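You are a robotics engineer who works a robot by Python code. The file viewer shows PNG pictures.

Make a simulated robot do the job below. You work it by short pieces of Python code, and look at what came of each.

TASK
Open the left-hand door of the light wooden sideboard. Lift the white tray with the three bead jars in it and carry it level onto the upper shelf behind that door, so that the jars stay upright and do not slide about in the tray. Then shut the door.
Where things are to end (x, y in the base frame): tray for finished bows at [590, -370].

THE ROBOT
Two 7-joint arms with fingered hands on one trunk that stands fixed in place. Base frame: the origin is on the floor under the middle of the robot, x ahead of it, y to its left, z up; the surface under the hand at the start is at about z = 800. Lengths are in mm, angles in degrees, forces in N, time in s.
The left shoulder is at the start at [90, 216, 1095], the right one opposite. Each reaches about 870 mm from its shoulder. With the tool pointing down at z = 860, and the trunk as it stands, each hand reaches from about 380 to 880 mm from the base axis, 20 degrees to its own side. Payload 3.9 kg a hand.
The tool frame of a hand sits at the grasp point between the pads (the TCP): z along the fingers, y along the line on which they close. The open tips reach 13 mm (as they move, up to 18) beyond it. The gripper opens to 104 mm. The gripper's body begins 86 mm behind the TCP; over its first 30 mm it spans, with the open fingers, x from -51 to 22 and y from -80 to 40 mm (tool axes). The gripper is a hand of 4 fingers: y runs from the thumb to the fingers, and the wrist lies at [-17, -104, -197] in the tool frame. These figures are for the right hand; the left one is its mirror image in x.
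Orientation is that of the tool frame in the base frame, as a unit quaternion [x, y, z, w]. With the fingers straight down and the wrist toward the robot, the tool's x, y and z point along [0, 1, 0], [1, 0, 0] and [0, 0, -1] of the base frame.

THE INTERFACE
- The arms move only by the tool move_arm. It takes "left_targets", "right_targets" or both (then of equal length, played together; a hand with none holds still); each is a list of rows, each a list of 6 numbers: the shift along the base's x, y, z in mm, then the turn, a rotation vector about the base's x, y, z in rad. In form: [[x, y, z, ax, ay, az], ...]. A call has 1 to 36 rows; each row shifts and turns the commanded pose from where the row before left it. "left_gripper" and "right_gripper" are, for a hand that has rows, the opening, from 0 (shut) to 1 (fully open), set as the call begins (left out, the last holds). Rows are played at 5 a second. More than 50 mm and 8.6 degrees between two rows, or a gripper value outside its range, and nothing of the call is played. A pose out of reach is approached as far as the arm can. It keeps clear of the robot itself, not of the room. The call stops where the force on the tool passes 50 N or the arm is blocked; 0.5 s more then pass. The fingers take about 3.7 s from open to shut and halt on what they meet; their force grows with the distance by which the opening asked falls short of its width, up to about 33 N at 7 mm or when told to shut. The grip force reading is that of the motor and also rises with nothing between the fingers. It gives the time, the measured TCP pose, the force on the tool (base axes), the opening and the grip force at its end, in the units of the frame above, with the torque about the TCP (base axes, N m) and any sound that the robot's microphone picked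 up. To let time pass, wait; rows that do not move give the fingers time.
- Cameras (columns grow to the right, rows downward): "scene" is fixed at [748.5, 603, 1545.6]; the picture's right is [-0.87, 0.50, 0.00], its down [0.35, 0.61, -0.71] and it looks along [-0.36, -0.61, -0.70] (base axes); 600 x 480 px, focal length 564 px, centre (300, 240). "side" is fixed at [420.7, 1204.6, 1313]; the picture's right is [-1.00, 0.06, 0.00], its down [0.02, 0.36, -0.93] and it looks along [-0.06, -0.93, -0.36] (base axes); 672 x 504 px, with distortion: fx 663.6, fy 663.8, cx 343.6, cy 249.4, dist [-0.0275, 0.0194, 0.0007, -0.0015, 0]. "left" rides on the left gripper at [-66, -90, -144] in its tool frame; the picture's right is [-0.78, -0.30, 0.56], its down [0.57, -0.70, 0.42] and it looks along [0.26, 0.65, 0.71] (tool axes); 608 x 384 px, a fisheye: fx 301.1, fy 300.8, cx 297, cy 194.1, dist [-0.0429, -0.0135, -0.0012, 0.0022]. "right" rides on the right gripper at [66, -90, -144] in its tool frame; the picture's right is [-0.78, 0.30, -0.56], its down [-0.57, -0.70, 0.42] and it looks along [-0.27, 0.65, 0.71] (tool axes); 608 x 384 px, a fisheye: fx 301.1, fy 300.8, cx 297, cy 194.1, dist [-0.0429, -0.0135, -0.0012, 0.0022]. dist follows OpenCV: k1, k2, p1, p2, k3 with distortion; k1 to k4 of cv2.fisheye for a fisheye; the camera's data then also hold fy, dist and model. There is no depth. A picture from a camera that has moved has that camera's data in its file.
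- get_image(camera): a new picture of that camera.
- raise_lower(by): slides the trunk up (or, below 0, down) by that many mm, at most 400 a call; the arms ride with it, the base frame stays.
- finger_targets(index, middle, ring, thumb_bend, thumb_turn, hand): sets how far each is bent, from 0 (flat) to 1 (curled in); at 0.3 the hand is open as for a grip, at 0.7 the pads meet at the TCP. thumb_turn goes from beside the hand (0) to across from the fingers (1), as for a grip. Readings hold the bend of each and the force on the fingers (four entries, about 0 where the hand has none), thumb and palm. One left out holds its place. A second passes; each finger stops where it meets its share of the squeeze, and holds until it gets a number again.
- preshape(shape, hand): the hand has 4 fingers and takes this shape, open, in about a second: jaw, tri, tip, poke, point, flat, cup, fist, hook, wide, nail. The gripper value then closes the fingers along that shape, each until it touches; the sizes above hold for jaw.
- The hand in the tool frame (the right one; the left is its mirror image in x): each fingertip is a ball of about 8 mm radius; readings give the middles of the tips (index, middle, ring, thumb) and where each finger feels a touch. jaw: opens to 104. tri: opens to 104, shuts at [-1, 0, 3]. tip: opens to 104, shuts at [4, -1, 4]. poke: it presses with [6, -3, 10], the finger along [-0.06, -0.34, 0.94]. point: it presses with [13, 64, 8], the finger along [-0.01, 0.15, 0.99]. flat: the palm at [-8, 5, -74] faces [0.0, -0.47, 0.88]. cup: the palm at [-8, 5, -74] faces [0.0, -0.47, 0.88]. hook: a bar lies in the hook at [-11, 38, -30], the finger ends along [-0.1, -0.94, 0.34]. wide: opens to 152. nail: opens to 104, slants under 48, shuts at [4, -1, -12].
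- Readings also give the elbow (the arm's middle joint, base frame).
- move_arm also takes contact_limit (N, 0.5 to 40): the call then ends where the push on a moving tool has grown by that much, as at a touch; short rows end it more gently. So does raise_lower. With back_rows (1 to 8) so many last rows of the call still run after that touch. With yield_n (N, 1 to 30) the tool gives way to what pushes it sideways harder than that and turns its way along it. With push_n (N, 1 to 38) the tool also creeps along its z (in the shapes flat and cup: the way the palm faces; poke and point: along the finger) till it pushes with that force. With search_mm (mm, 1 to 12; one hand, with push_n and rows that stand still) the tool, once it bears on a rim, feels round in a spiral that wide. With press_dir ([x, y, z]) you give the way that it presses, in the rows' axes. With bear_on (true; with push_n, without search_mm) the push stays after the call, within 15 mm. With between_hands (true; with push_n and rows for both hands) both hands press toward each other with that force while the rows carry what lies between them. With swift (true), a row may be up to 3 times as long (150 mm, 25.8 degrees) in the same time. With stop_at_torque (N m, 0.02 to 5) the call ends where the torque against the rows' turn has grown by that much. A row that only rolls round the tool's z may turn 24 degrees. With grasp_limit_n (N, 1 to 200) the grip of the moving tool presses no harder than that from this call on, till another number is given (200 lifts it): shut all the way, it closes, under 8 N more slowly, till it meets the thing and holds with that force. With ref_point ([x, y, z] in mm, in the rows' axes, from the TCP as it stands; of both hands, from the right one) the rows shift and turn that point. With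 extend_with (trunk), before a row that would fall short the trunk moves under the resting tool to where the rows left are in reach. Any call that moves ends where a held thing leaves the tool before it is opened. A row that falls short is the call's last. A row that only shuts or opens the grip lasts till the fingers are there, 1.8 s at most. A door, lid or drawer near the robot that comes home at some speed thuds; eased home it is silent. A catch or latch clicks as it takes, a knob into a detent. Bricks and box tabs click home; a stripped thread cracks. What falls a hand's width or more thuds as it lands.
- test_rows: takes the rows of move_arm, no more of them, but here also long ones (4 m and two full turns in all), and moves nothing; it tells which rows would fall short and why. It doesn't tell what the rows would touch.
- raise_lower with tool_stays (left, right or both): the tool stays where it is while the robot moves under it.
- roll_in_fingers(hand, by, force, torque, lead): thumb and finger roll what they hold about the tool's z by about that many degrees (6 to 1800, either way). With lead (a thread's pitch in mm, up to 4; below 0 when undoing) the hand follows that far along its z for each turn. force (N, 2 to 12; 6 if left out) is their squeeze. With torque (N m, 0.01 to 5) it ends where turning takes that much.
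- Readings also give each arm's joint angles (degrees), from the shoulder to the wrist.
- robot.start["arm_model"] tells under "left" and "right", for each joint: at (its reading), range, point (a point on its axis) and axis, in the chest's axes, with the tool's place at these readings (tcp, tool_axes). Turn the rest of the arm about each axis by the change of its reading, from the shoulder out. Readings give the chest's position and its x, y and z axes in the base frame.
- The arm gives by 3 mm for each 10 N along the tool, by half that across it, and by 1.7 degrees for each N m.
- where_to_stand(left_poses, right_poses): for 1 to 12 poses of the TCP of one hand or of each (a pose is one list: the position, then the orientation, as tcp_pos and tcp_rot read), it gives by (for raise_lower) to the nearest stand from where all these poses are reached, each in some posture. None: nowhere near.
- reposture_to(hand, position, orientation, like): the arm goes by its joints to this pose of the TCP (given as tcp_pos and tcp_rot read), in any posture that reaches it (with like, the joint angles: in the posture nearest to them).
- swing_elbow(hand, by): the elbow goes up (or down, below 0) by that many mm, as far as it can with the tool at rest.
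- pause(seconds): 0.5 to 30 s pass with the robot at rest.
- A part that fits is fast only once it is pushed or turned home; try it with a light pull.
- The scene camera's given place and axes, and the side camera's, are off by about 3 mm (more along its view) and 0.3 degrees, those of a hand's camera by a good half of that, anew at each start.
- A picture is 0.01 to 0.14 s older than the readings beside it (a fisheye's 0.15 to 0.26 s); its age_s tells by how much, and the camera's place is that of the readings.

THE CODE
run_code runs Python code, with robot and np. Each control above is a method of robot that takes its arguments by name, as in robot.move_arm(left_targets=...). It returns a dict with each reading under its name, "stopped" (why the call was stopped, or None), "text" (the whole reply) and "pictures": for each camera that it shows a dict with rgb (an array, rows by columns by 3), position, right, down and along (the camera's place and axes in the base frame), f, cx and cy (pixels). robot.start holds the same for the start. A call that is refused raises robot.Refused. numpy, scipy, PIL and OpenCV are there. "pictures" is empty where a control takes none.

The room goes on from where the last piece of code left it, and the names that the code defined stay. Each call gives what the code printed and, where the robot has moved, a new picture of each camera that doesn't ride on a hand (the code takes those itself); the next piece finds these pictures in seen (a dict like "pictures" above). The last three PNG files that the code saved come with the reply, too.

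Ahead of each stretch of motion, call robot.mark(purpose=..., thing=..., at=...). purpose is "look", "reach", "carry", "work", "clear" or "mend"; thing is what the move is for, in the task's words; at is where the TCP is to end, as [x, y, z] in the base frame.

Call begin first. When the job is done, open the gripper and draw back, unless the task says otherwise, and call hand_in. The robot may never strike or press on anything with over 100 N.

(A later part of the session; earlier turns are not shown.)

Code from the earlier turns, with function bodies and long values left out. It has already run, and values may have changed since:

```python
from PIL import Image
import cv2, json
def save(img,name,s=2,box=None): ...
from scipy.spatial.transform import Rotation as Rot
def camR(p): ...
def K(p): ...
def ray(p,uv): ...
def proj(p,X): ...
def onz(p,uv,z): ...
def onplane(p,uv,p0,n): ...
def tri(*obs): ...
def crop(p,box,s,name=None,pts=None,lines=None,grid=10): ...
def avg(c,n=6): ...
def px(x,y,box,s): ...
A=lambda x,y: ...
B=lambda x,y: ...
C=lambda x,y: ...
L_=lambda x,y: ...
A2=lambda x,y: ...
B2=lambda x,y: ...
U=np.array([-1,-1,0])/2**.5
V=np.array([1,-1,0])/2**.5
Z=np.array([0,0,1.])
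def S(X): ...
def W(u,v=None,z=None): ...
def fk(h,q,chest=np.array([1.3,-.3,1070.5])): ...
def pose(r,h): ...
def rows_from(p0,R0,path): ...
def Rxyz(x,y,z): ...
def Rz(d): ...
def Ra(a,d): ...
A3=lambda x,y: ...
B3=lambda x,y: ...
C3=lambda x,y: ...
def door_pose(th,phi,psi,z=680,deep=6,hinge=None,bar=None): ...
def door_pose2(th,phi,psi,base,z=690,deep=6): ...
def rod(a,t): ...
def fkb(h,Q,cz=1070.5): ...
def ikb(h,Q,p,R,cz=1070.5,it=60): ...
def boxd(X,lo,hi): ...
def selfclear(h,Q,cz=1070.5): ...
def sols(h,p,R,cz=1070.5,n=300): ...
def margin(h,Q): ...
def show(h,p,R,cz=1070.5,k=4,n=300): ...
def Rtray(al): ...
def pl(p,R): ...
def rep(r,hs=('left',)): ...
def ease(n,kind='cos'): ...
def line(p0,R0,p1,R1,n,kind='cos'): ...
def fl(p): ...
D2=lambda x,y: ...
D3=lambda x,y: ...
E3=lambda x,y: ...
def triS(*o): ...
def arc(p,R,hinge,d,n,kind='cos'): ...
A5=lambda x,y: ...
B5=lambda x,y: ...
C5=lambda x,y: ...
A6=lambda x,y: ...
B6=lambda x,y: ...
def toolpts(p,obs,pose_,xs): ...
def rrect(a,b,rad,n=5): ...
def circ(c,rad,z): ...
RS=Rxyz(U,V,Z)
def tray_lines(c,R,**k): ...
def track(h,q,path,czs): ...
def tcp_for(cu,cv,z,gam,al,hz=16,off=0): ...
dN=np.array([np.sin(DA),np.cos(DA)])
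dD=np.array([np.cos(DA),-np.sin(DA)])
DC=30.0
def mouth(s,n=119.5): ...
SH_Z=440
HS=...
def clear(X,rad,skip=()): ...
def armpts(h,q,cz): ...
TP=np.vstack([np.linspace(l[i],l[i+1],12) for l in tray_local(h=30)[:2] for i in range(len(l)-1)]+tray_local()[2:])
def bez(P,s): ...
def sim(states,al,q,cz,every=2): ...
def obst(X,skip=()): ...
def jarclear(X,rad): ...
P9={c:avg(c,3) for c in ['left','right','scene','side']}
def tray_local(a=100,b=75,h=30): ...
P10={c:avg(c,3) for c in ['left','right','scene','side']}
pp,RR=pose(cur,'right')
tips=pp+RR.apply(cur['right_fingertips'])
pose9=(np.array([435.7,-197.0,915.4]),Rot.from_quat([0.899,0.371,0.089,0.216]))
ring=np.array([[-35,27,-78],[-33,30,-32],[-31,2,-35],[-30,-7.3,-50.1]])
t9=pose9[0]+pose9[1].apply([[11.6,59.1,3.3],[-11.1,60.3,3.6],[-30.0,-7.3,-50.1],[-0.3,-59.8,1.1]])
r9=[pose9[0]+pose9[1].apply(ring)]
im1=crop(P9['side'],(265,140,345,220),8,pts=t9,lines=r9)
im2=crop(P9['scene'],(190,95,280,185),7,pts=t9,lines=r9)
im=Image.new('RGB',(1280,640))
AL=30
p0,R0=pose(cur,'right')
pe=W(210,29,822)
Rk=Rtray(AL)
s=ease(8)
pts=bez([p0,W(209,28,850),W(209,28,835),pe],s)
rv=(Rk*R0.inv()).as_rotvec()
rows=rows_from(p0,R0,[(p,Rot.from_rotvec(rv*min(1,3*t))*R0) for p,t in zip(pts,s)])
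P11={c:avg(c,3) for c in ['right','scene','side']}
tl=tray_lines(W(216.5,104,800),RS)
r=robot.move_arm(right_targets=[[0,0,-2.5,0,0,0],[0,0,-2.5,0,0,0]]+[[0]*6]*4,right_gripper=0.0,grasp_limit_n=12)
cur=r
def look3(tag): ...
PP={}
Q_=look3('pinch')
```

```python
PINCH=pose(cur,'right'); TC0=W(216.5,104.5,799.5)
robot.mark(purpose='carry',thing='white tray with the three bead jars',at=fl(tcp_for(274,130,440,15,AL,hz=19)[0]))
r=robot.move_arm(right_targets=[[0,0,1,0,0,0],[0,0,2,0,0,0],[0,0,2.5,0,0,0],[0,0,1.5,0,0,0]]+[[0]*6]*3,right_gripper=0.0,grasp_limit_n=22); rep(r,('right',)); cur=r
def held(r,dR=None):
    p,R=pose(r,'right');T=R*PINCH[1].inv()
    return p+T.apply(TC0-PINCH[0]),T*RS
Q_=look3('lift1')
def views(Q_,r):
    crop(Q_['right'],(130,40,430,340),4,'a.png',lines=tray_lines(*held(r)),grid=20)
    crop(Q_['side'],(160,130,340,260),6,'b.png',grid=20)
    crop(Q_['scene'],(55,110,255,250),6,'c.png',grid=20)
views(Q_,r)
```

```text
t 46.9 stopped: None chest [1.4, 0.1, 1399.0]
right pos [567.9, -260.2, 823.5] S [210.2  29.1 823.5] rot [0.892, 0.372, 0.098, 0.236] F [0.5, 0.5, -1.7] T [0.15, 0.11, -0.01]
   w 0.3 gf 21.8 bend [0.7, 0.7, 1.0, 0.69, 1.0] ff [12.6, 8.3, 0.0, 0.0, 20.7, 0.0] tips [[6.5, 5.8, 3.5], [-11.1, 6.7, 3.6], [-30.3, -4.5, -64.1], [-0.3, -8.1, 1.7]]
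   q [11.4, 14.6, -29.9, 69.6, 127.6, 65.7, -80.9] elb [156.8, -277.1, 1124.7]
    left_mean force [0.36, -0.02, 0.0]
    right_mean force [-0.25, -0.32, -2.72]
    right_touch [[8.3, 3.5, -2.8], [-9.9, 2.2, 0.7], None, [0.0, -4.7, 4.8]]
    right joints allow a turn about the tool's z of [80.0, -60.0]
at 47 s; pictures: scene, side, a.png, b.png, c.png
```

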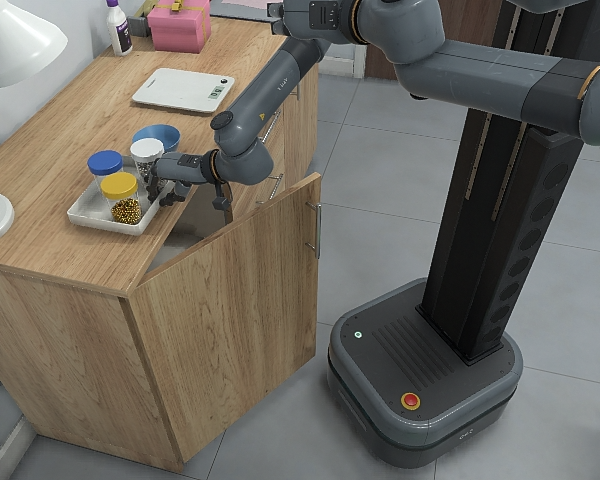

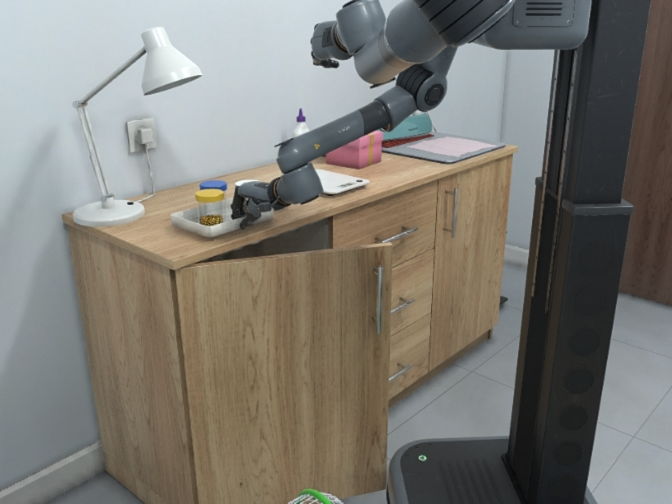

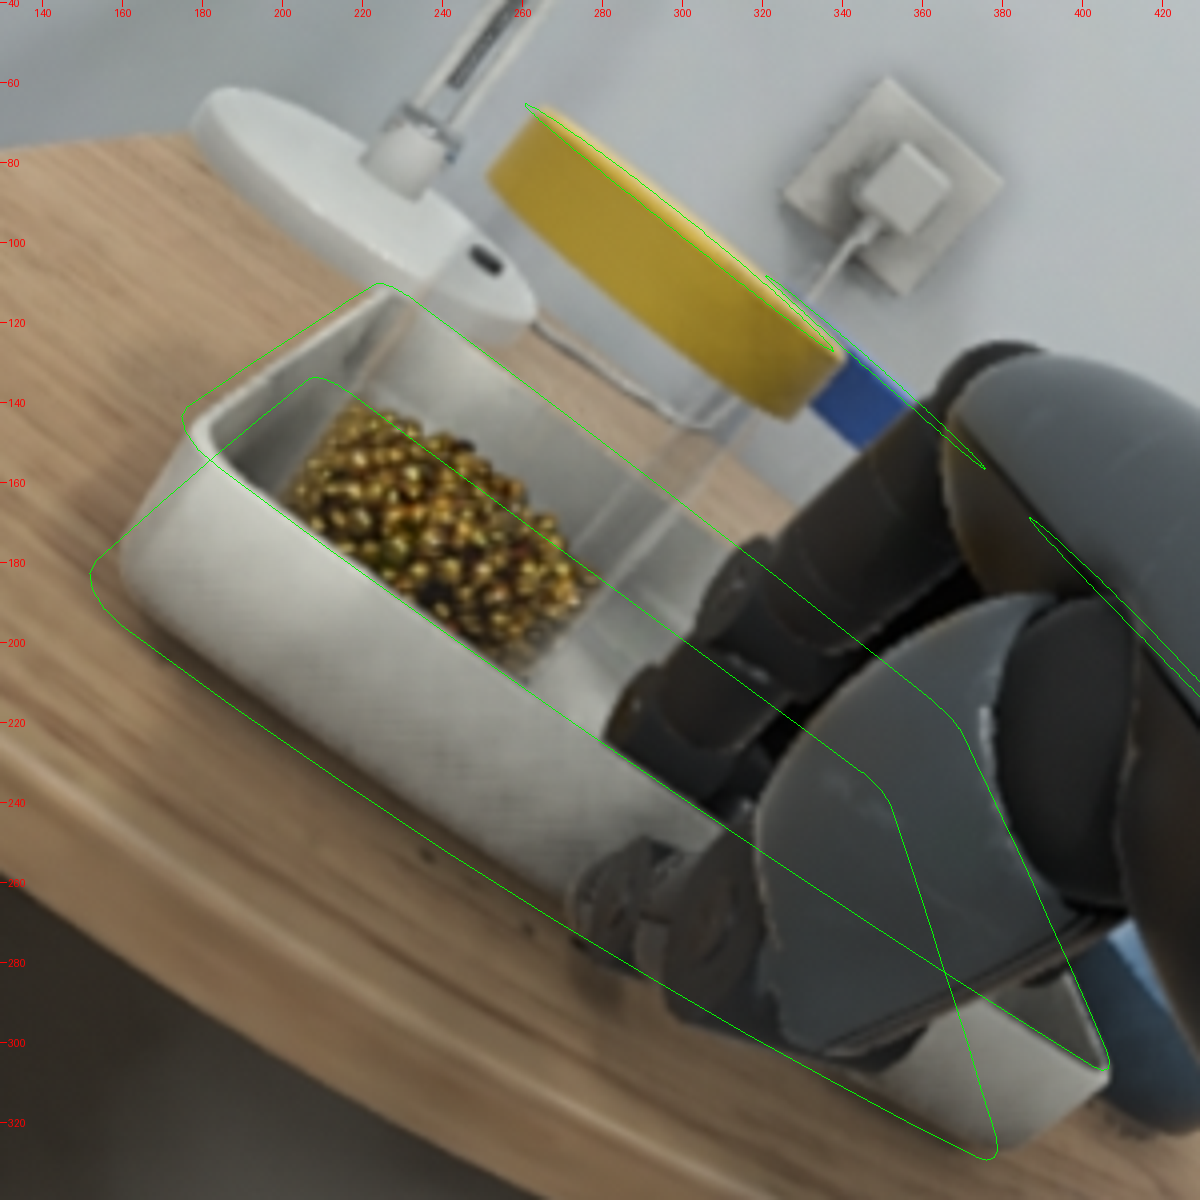

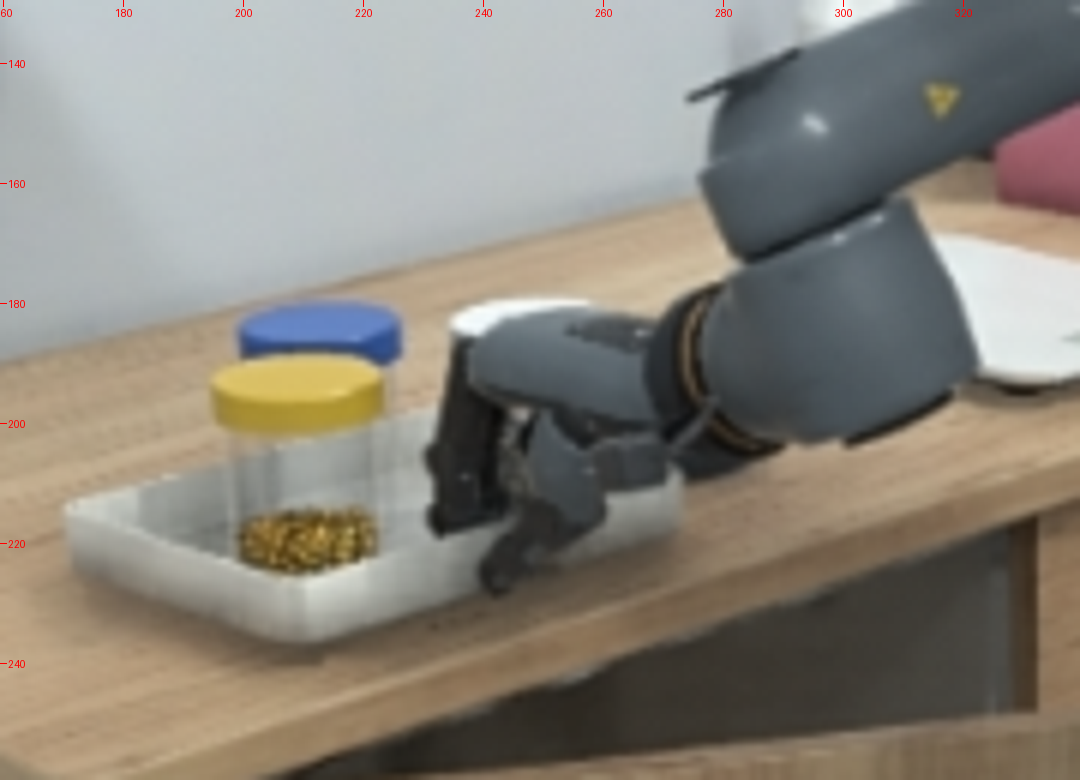

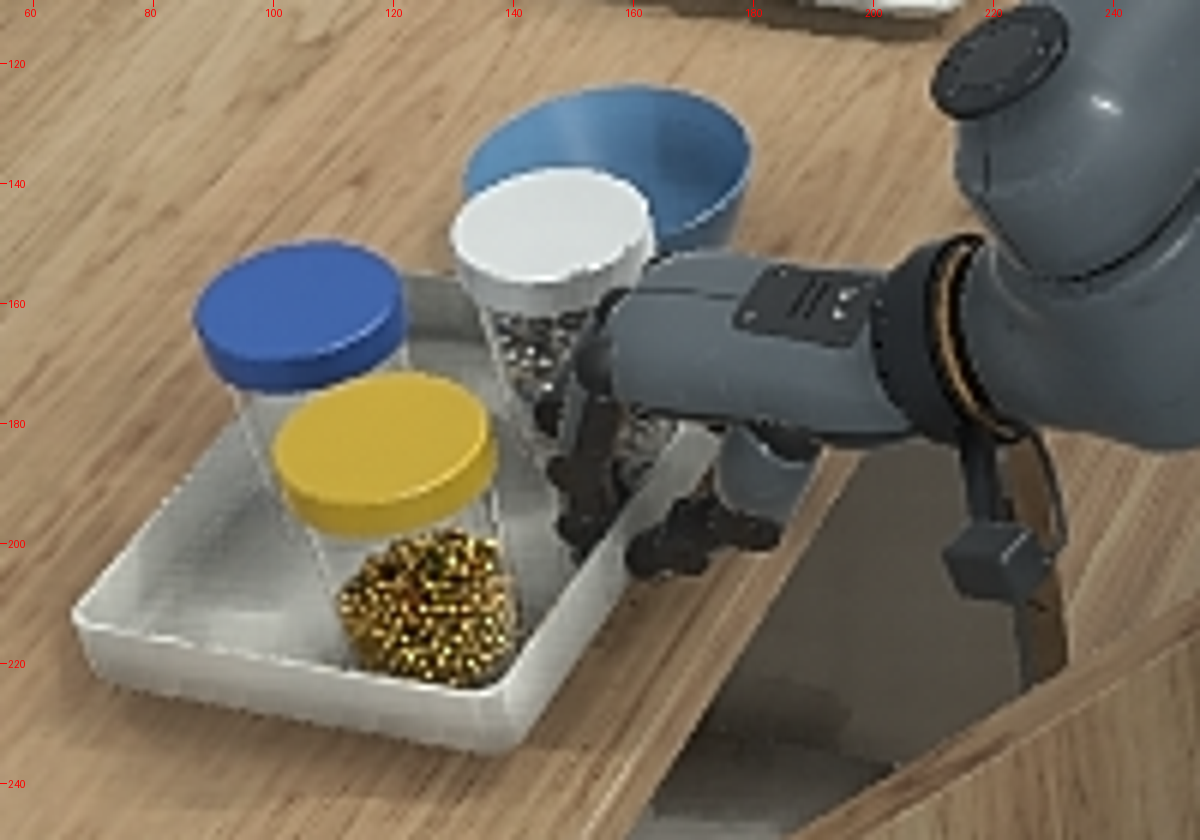

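```python
p0,R0=pose(cur,'right')
rows=rows_from(p0,R0,line(p0,R0,p0+Z*17-V*10,Ra(U,0.8)*R0,7))
r=robot.move_arm(right_targets=rows,grasp_limit_n=23); rep(r,('right',)); cur=r
Q_=look3('lift2')
# in-hand tracker: edge/patch features of the held tray in the hand camera
def inhand(p,ref='pinch',verbose=True):
    from scipy.optimize import least_squares
    p0=PP[ref]['right']
    def ymask(im):
        im=im.astype(float);m=np.clip(((im[...,0]+im[...,1])/2-im[...,2])/(im.sum(2)/3+1)-0.55,0,0.25)/0.25
        m[:,:215]=0;m[:,370:]=0;m[165:]=0;m[120:,:262]=0;return m
    def cen(m): yy,xx=np.mgrid[:m.shape[0],:m.shape[1]];return np.array([(m*xx).sum(),(m*yy).sum()])/m.sum()
    def match(c,h):
        g=lambda im:cv2.resize(cv2.GaussianBlur(im,(0,0),1.0),None,fx=4,fy=4,interpolation=cv2.INTER_CUBIC)
        t=g(p0['rgb'][c[1]-h:c[1]+h,c[0]-h:c[0]+h]);s=g(p['rgb'][c[1]-h-14:c[1]+h+14,c[0]-h-14:c[0]+h+14])
        res=cv2.matchTemplate(s,t,cv2.TM_CCOEFF_NORMED);_,mx,_,l=cv2.minMaxLoc(res);return np.array(l)/4-14,mx
    F=[((-57.5,-30,84),cen(ymask(p['rgb']))-cen(ymask(p0['rgb'])),1.)]
    for X,c,h in [((-57.5,-35,22),(238,172),26),((-95,-68,28),(188,149),8),((96,-70,28),(396,297),8)]:
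        d,q=match(c,h);F.append((X,d,q))
    X=TC0+RS.apply([f[0] for f in F]);D=np.array([f[1] for f in F]);w=np.array([1. if f[2]>.75 else .05 for f in F])[:,None]
    piv=PINCH[0]
    def res(x): return np.r_[((proj(p0,piv+Rot.from_rotvec(RS.apply(np.radians(x[:3]))).apply(X-piv)+RS.apply(x[3:]))-proj(p0,X)-D)*w).ravel(),x[3:]*0.5]
    x=least_squares(res,np.zeros(6)).x
    if verbose: print('px',D.round(1).tolist(),[round(f[2],2) for f in F],'pitch(rear up),roll(right down),yaw',x[:3],'shift',x[3:])
    return x
def tilt(r,x):
    p,R=pose(r,'right');T=R*PINCH[1].inv();d=Rot.from_rotvec(RS.apply(np.radians(x[:3])))
    c=p+T.apply(d.apply(TC0-PINCH[0])+RS.apply(x[3:]));Rt=T*d*RS
    m=Rt.as_matrix();e=m[:,1]
    print('tray centre',c.round(1),'S',S(c).round(1),'rear up %.1f right up %.1f yaw %.1f'%(np.degrees(np.arcsin(m[2,1])),np.degrees(np.arcsin(m[2,0])),np.degrees(np.arctan2(e[1],e[0]))+45))
    return c,Rt
inhand(PP['lift1']['right']);x=inhand(Q_['right']);tilt(r,x)
views(Q_,r)
```

```text
t 48.6 stopped: None chest [1.5, 0.1, 1399.0]
right pos [561.2, -253.3, 840.5] S [210.1  19.4 840.5] rot [0.89, 0.372, 0.101, 0.244] F [-0.1, -0.2, -2.5] T [0.17, 0.12, 0.02]
   w 0.0 gf 23.0 bend [0.7, 0.7, 1.0, 0.69, 1.0] ff [12.9, 9.3, 0.0, 0.1, 21.9, 0.1] tips [[6.5, 5.8, 3.5], [-10.9, 6.1, 4.4], [-30.3, -4.5, -64.1], [-0.3, -8.1, 1.7]]
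   q [9.3, 15.3, -30.5, 75.1, 127.1, 68.4, -83.1] elb [144.6, -280.9, 1123.6]
    right_touch [[7.8, 4.0, -3.0], [-10.4, 2.1, 1.6], None, [-0.5, -4.0, 4.8]]
    right joints allow a turn about the tool's z of [190.0, -60.0]
px [[1.3, 0.2], [0.8, 0.0], [1.2, -0.8], [-2.2, -0.2]] [1.0, 0.96, 0.99, 0.99] pitch(rear up),roll(right down),yaw [-0.36  0.9   0.91] shift [ 0.55  0.47 -0.13]
px [[2.5, 0.4], [1.5, -1.0], [2.2, -1.8], [-1.5, 1.8]] [1.0, 0.95, 0.99, 0.96] pitch(rear up),roll(right down),yaw [ 0.24  0.94 -0.33] shift [ 0.18  0.45 -0.18]
tray centre [ 610.6 -311.4  822.5] S [216.2  95.5 822.5] rear up 1.1 right up -1.1 yaw -0.1
at 49 s; pictures: scene, side, a.png, b.png, c.png
```

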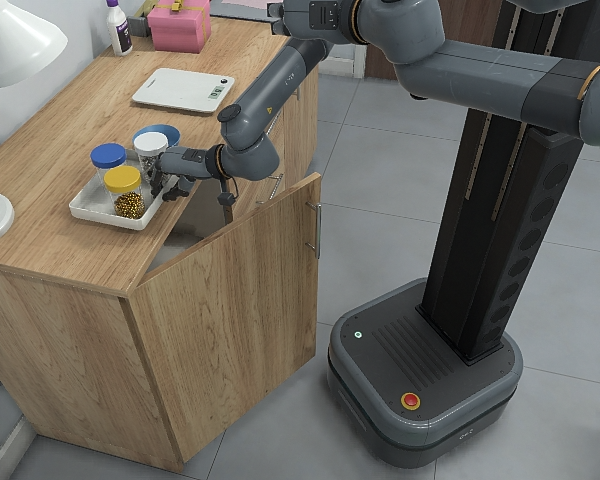

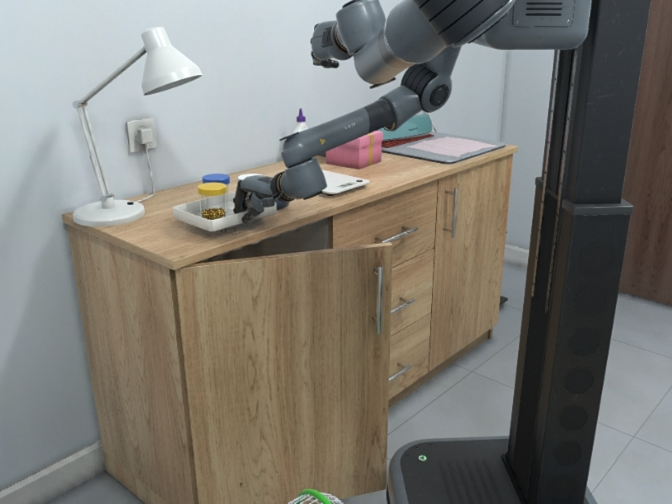

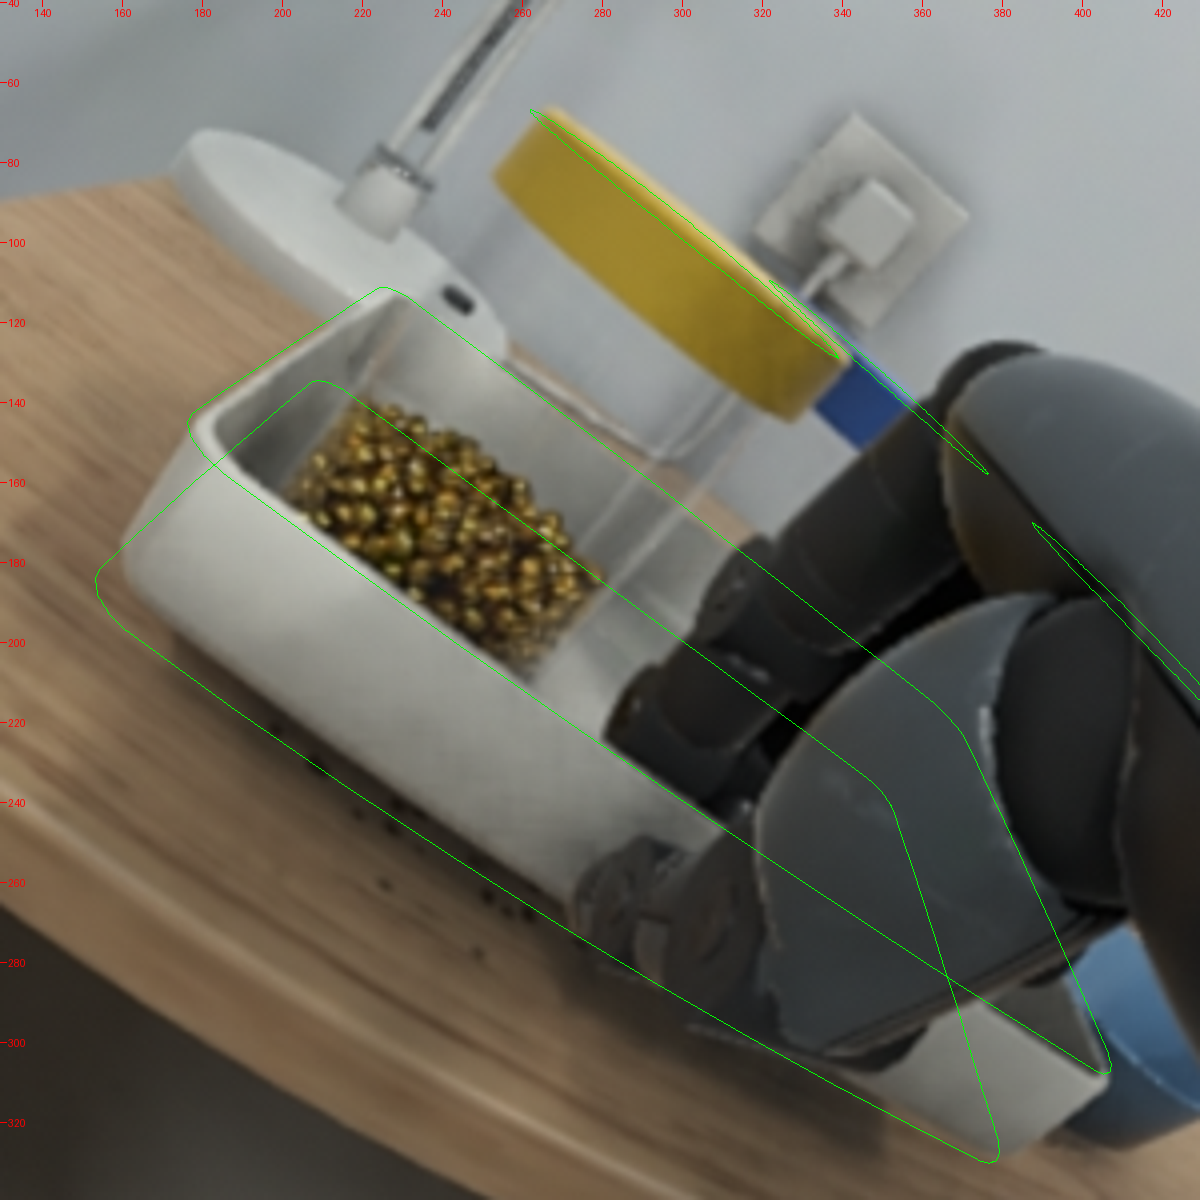

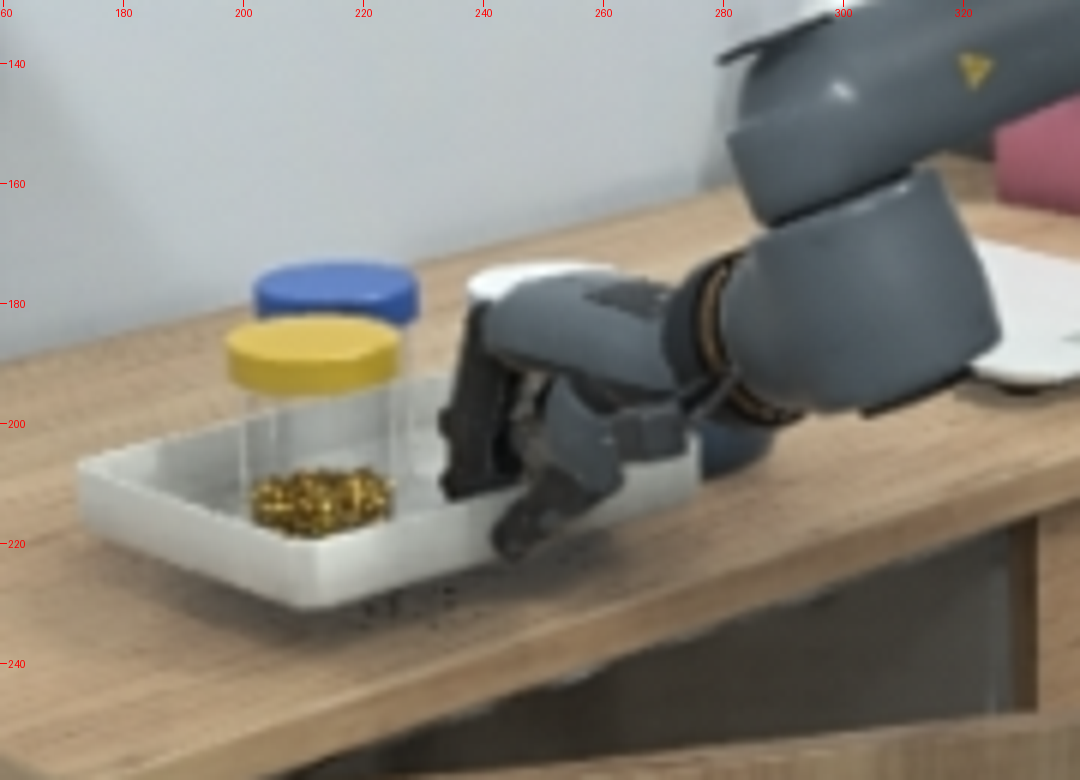

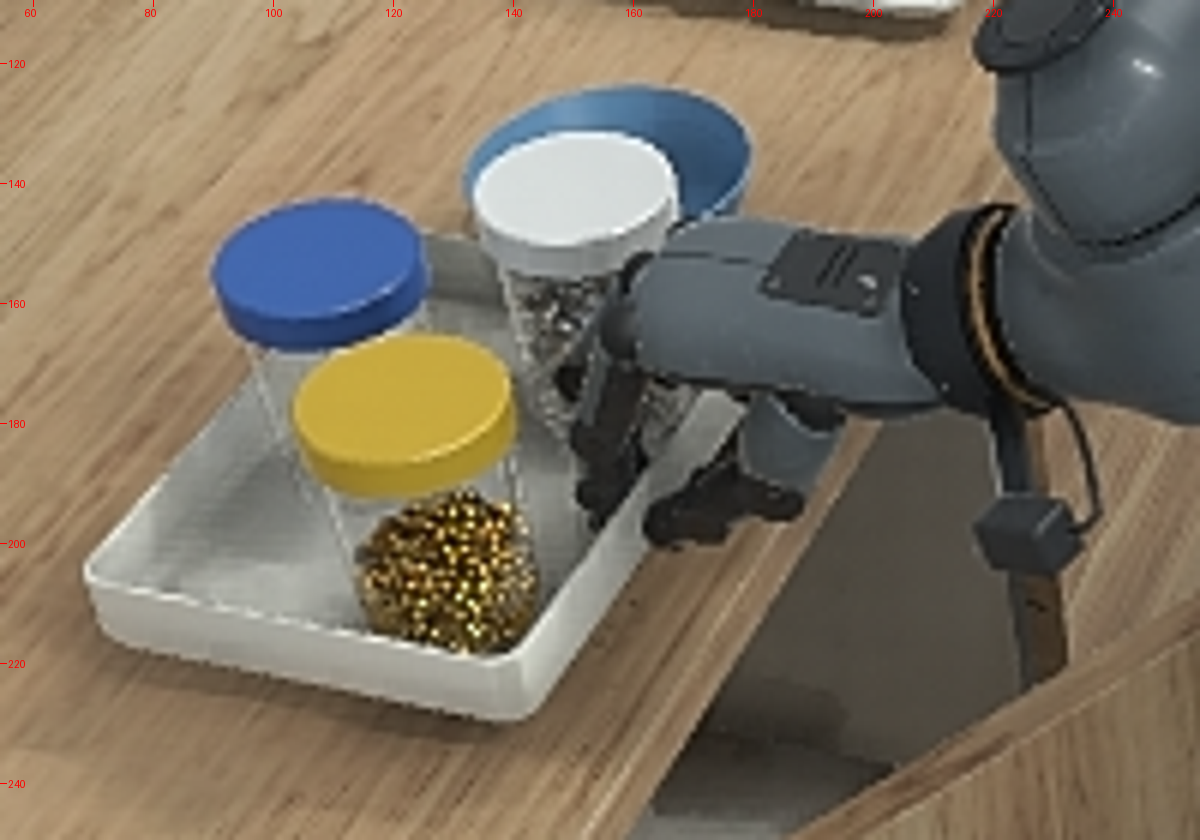

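```python
def grip_tf(r,x):
    c,Rt=tilt(r,x);p,R=pose(r,'right');return Rt.inv().apply(p-c),Rt.inv()*R,c,Rt
def carry_path(states,g,blend):
    gp,gR,c,Rt=g;e=Rt.apply([0,1,0]);g0=np.degrees(np.arctan2(e[1],e[0]))+45
    err=((Rz(g0)*RS).inv()*Rt).as_rotvec();out=[]
    for s,b in zip(states,blend):
        Rt_=Rz(s[3])*RS*Rot.from_rotvec(err*(1-b));out.append((W(*s[:3])+Rt_.apply(gp),Rt_*gR))
    return out
def state(g):
    e=g[3].apply([0,1,0]);return [*S(g[2]),np.degrees(np.arctan2(e[1],e[0]))+45]
def sim2(states,path,q,cz,every=2):
    T=track('right',q,path,cz)
    for i in list(range(0,len(T)-1,every))+[len(T)-1]:
        s=states[i];p,R=path[i];c=np.broadcast_to(cz,len(T))[i];X,rad=armpts('right',T[i],c)
        print(np.round(s),T[i].round(),'elb',X[3].round(),'self',int(selfclear('right',T[i:i+1,:7],c)[0]),'|',clear(X,rad),'|',clear(p+R.apply(HS[:,:3]),HS[:,3],('shelf',)),'|',clear(W(*s[:3])+(Rz(s[3])*RS).apply(TP),0,('top','shelf') if s[2]>800 else ('shelf',)))
    return T[-1,:7]
g=grip_tf(cur,x);s0=state(g)
m=mouth(518);s=ease(26)
tr=bez([s0,[212,-70,825,0],[360,-135,825,28],[*m,822,58.5]],s)
path=carry_path(tr,g,np.minimum(1,s*3))
qt=sim2(tr,path,cur['right_joint angles'],1399,2)
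rows=rows_from(*pose(cur,'right'),path)
print(np.linalg.norm(np.array(rows)[:,:3],axis=1).round(),robot.test_rows(right_targets=rows)['text'])
```

```text
tray centre [ 610.6 -311.4  822.5] S [216.2  95.5 822.5] rear up 1.1 right up -1.1 yaw -0.1
[216.  94. 823.  -0.] [  9.  15. -31.  76. 127.  69. -83.   1.] elb [ 144. -283. 1124.] self 58 | door 132(#10) | top 27(#0) | bowl 13(#235)
[216.  80. 823.  -0.] [  8.  15. -32.  77. 127.  70. -83.   1.] elb [ 137. -281. 1122.] self 58 | door 135(#10) | top 28(#0) | bowl 13(#236)
[219.  54. 823.   1.] [  5.  15. -33.  81. 125.  72. -84.   1.] elb [ 121. -280. 1118.] self 58 | door 142(#10) | top 33(#0) | bowl 12(#240)
[226.  20. 824.   2.] [  1.  16. -36.  87. 124.  74. -84.   1.] elb [  97. -284. 1116.] self 61 | door 152(#10) | top 57(#0) | bowl 11(#251)
[243. -17. 824.   5.] [ -5.  19. -40.  94. 122.  74. -84.   1.] elb [  65. -298. 1118.] self 69 | door 160(#10) | door 54(#0) | bowl 18(#23)
[270. -52. 824.  11.] [-12.  25. -43. 102. 120.  72. -83.   1.] elb [  27. -325. 1130.] self 84 | door 161(#10) | door 52(#0) | bowl 31(#29)
[307. -83. 824.  18.] [-19.  34. -47. 109. 117.  68. -80.   1.] elb [  -9. -362. 1156.] self 107 | door 154(#10) | door 52(#0) | door 45(#352)
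[ 350. -107.  824.   26.] [-25.  44. -50. 114. 112.  63. -72.   1.] elb [ -35. -403. 1195.] self 133 | door 161(#10) | door 54(#0) | door 45(#350)
[ 397. -124.  824.   35.] [-30.  55. -52. 115. 103.  59. -62.   1.] elb [ -46. -438. 1238.] self 143 | door 190(#10) | door 61(#0) | door 44(#350)
[ 441. -134.  823.   43.] [-33.  63. -56. 113.  92.  57. -49.   1.] elb [ -45. -461. 1273.] self 170 | door 229(#10) | door 78(#0) | door 44(#351)
[ 478. -140.  823.   50.] [-33.  68. -59. 108.  81.  58. -39.   1.] elb [ -39. -474. 1295.] self 178 | door 267(#10) | door 109(#0) | door 43(#355)
[ 504. -142.  822.   56.] [-33.  71. -62. 104.  74.  60. -31.   1.] elb [ -34. -480. 1306.] self 182 | top 276(#10) | door 135(#0) | door 45(#353)
[ 518. -143.  822.   58.] [-33.  72. -63. 101.  70.  61. -27.   1.] elb [ -32. -482. 1309.] self 184 | top 267(#10) | door 150(#0) | door 46(#351)
[ 520. -143.  822.   58.] [-33.  72. -64. 100.  70.  61. -27.   1.] elb [ -31. -482. 1309.] self 184 | top 266(#10) | door 151(#0) | door 47(#350)
[ 2.  5.  9. 12. 14. 17. 19. 20. 22. 24. 25. 27. 28. 29. 29. 29. 29. 28. 26. 23. 21. 17. 14. 10.  6.  2.] every row is in reach
right fingertips at the last pose, as now bent (base frame): [[157.0, -360.0, 841.0], [162.0, -378.0, 842.0], [124.0, -406.0, 896.0], [146.0, -370.0, 836.0]]
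at 49 s; pictures: scene, side
```

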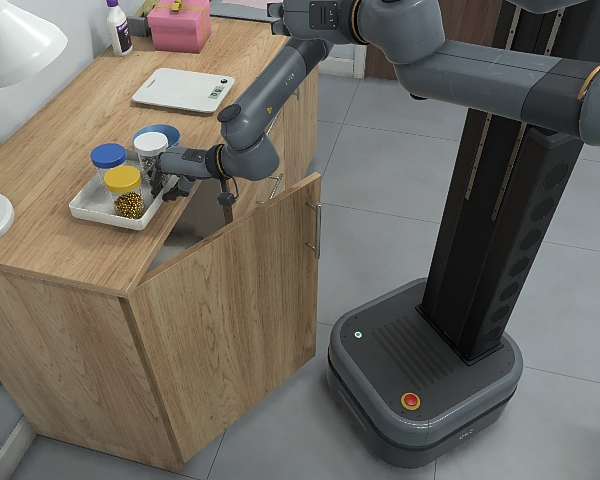

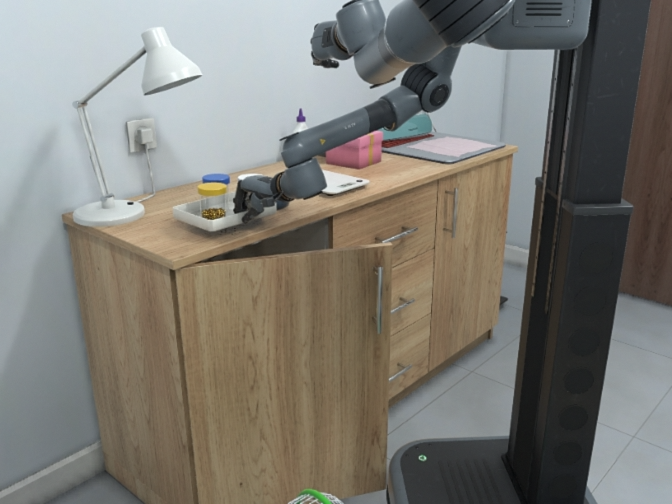

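```python
s=ease(30)
tr=bez([s0,[212,-70,825,0],[360,-135,825,28],[*m,818,58.5]],s)
path=carry_path(tr,g,np.minimum(1,s*3))
rows=rows_from(*pose(cur,'right'),path)
r=robot.move_arm(right_targets=rows); rep(r,('right',)); cur=r
Q_=look3('top');x=inhand(Q_['right']);g=grip_tf(r,x)
def env_lines():
    dz=lambda s_,n,z:W(*(dN*n+dD*s_),z)
    return [[dz(10,DC,779),dz(493,DC,779),dz(493,DC,78),dz(10,DC,78)],[W(0,0,800),W(900,0,800)],[W(501,9,778),W(501,9,78)],[W(490,27,778),W(490,27,78)],
            [W(28,38,SH_Z),W(490,38,SH_Z),W(490,470,SH_Z),W(28,470,SH_Z),W(28,38,SH_Z)]]
tlc=tray_lines(g[2],g[3])
crop(Q_['right'],(0,0,608,384),2,'a.png',lines=tlc+env_lines(),grid=20)
crop(Q_['side'],(290,140,490,290),6,'b.png',lines=tlc+env_lines()[:3],grid=20)
crop(Q_['scene'],(190,50,420,260),5,'c.png',lines=tlc+env_lines()[:3],grid=20)
```

```text
t 55.0 stopped: None chest [1.1, -0.1, 1399.0]
right pos [151.8, -369.2, 837.6] S [ 581.5 -188.1  837.6] rot [0.594, 0.763, 0.197, 0.164] F [-0.3, 1.3, -2.3] T [-0.01, 0.17, 0.02]
   w 0.0 gf 22.6 bend [0.7, 0.71, 1.0, 0.69, 1.0] ff [12.9, 9.3, 0.0, 0.0, 22.1, 0.0] tips [[6.5, 5.8, 3.5], [-11.9, 6.8, 2.5], [-30.3, -4.5, -64.1], [1.5, -7.6, 1.9]]
   q [-31.9, 71.3, -64.5, 99.0, 69.3, 61.9, -26.5] elb [-29.4, -481.6, 1303.8]
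    right_touch [[7.1, 3.5, -1.2], [-10.3, 1.2, 1.2], None, [1.8, -3.5, 4.8]]
    right joints allow a turn about the tool's z of [120.0, -150.0]
px [[4.8, -0.0], [2.8, -2.8], [5.0, -4.5], [-5.0, 2.5]] [1.0, 0.91, 0.96, 0.96] pitch(rear up),roll(right down),yaw [0.18 2.46 0.16] shift [ 0.19  1.45 -0.29]
tray centre [ 227.6 -356.3  818.1] S [ 518.8 -143.6  818.1] rear up 0.1 right up -1.7 yaw 59.0
at 55 s; pictures: scene, side, a.png, b.png, c.png
```

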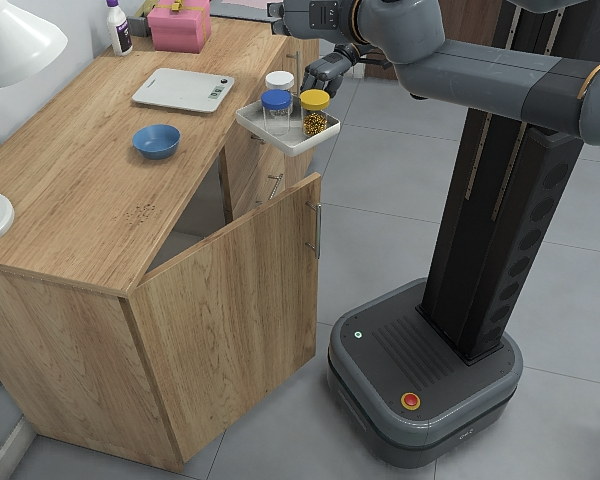

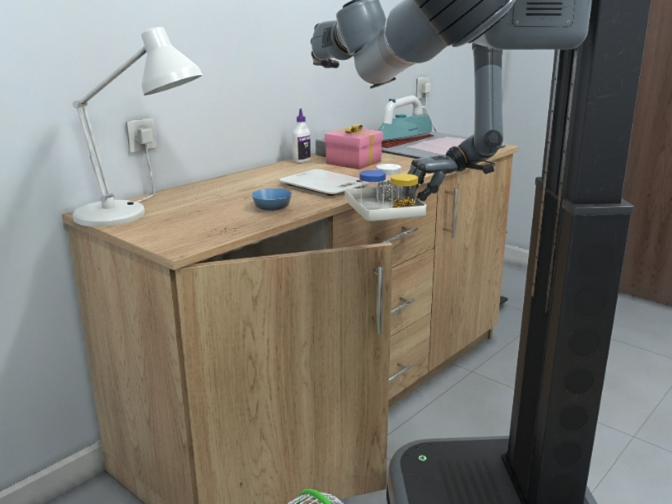

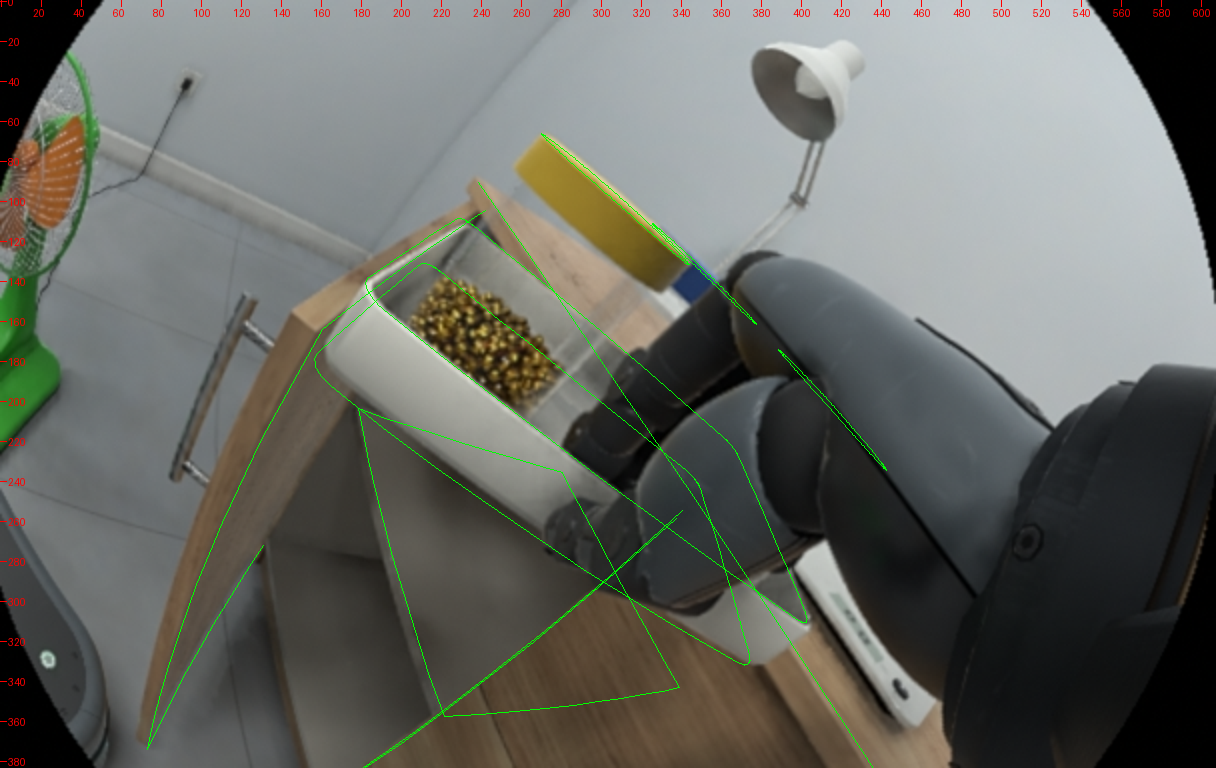

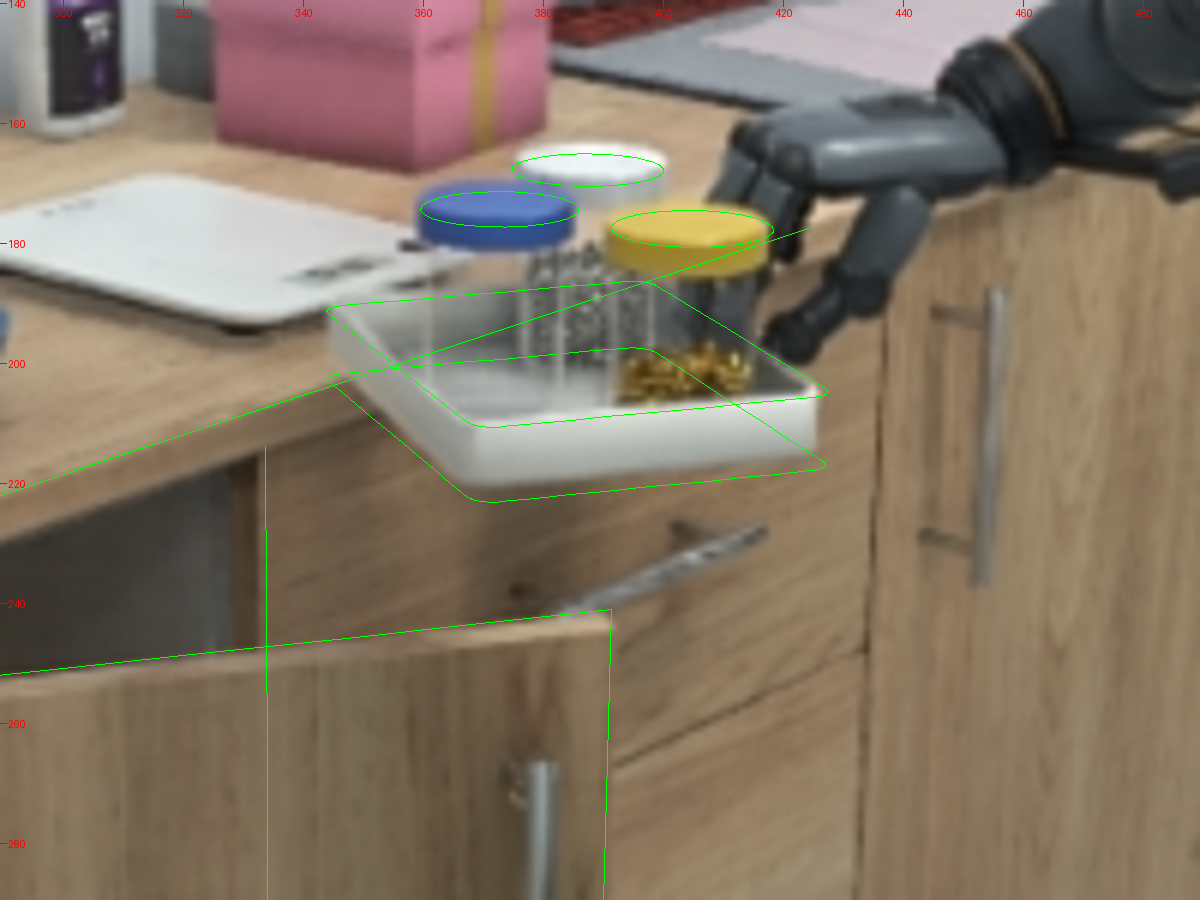

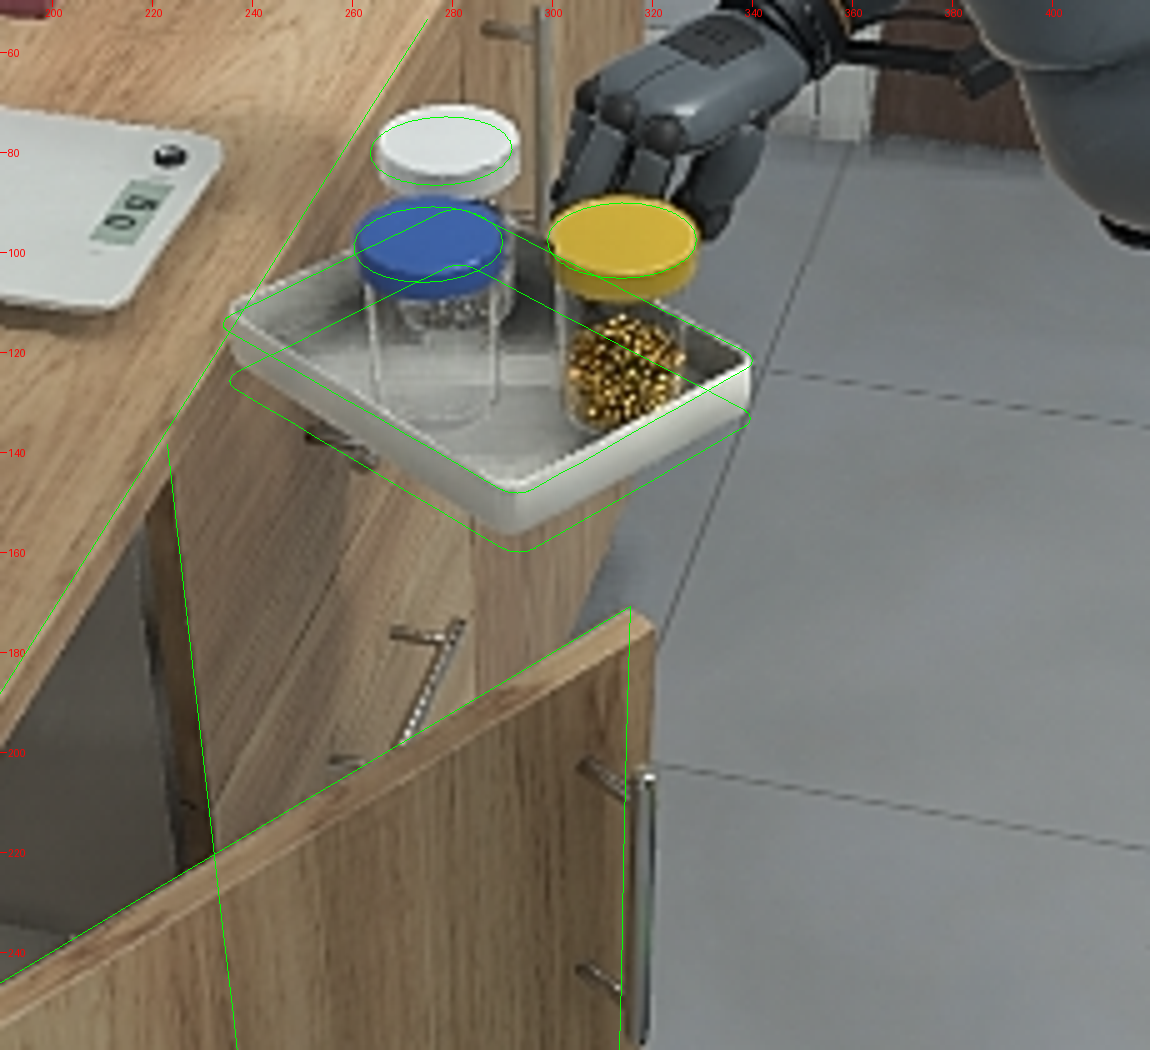

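```python
r=robot.raise_lower(by=-356); rep(r,('right',)); cur=r
Q_=look3('low');x=inhand(Q_['right']);g=grip_tf(r,x)
PL=avg('left',3);Q_['left']=PL
tlc=tray_lines(g[2],g[3])
crop(Q_['right'],(0,0,608,384),2,'a.png',lines=tlc+env_lines(),grid=20)
crop(Q_['right'],(0,0,608,384),2,'b.png',grid=20)
crop(PL,(0,0,608,384),2,'c.png',lines=tlc+env_lines(),grid=20)
```

```text
t 59.8 stopped: None chest [-0.1, 0.2, 1043.6]
right pos [151.8, -368.7, 482.3] S [ 581.2 -188.4  482.3] rot [0.594, 0.762, 0.197, 0.165] F [0.2, 0.1, -3.3] T [0.01, 0.19, -0.02]
   w 0.0 gf 23.3 bend [0.7, 0.71, 1.0, 0.69, 1.0] ff [13.0, 9.5, 0.0, 0.0, 22.4, 0.0] tips [[6.5, 5.8, 3.5], [-11.9, 6.8, 2.5], [-30.3, -4.5, -64.1], [-0.2, -8.6, 1.1]]
   q [-31.3, 71.5, -65.2, 99.1, 69.8, 62.1, -26.7] elb [-30.7, -482.2, 949.6]
    right_touch [[8.1, 4.2, -2.4], [-10.9, 1.8, 1.3], None, [-0.2, -4.3, 4.8]]
px [[4.7, -0.1], [3.5, -2.5], [5.2, -4.0], [-2.2, 4.2]] [1.0, 0.9, 0.96, 0.97] pitch(rear up),roll(right down),yaw [ 0.98  1.55 -1.66] shift [-0.15  1.22 -0.23]
tray centre [ 228.1 -358.3  464.2] S [ 519.9 -141.9  464.2] rear up 1.0 right up -0.8 yaw 57.1
at 60 s; pictures: scene, side, a.png, b.png, c.png
```

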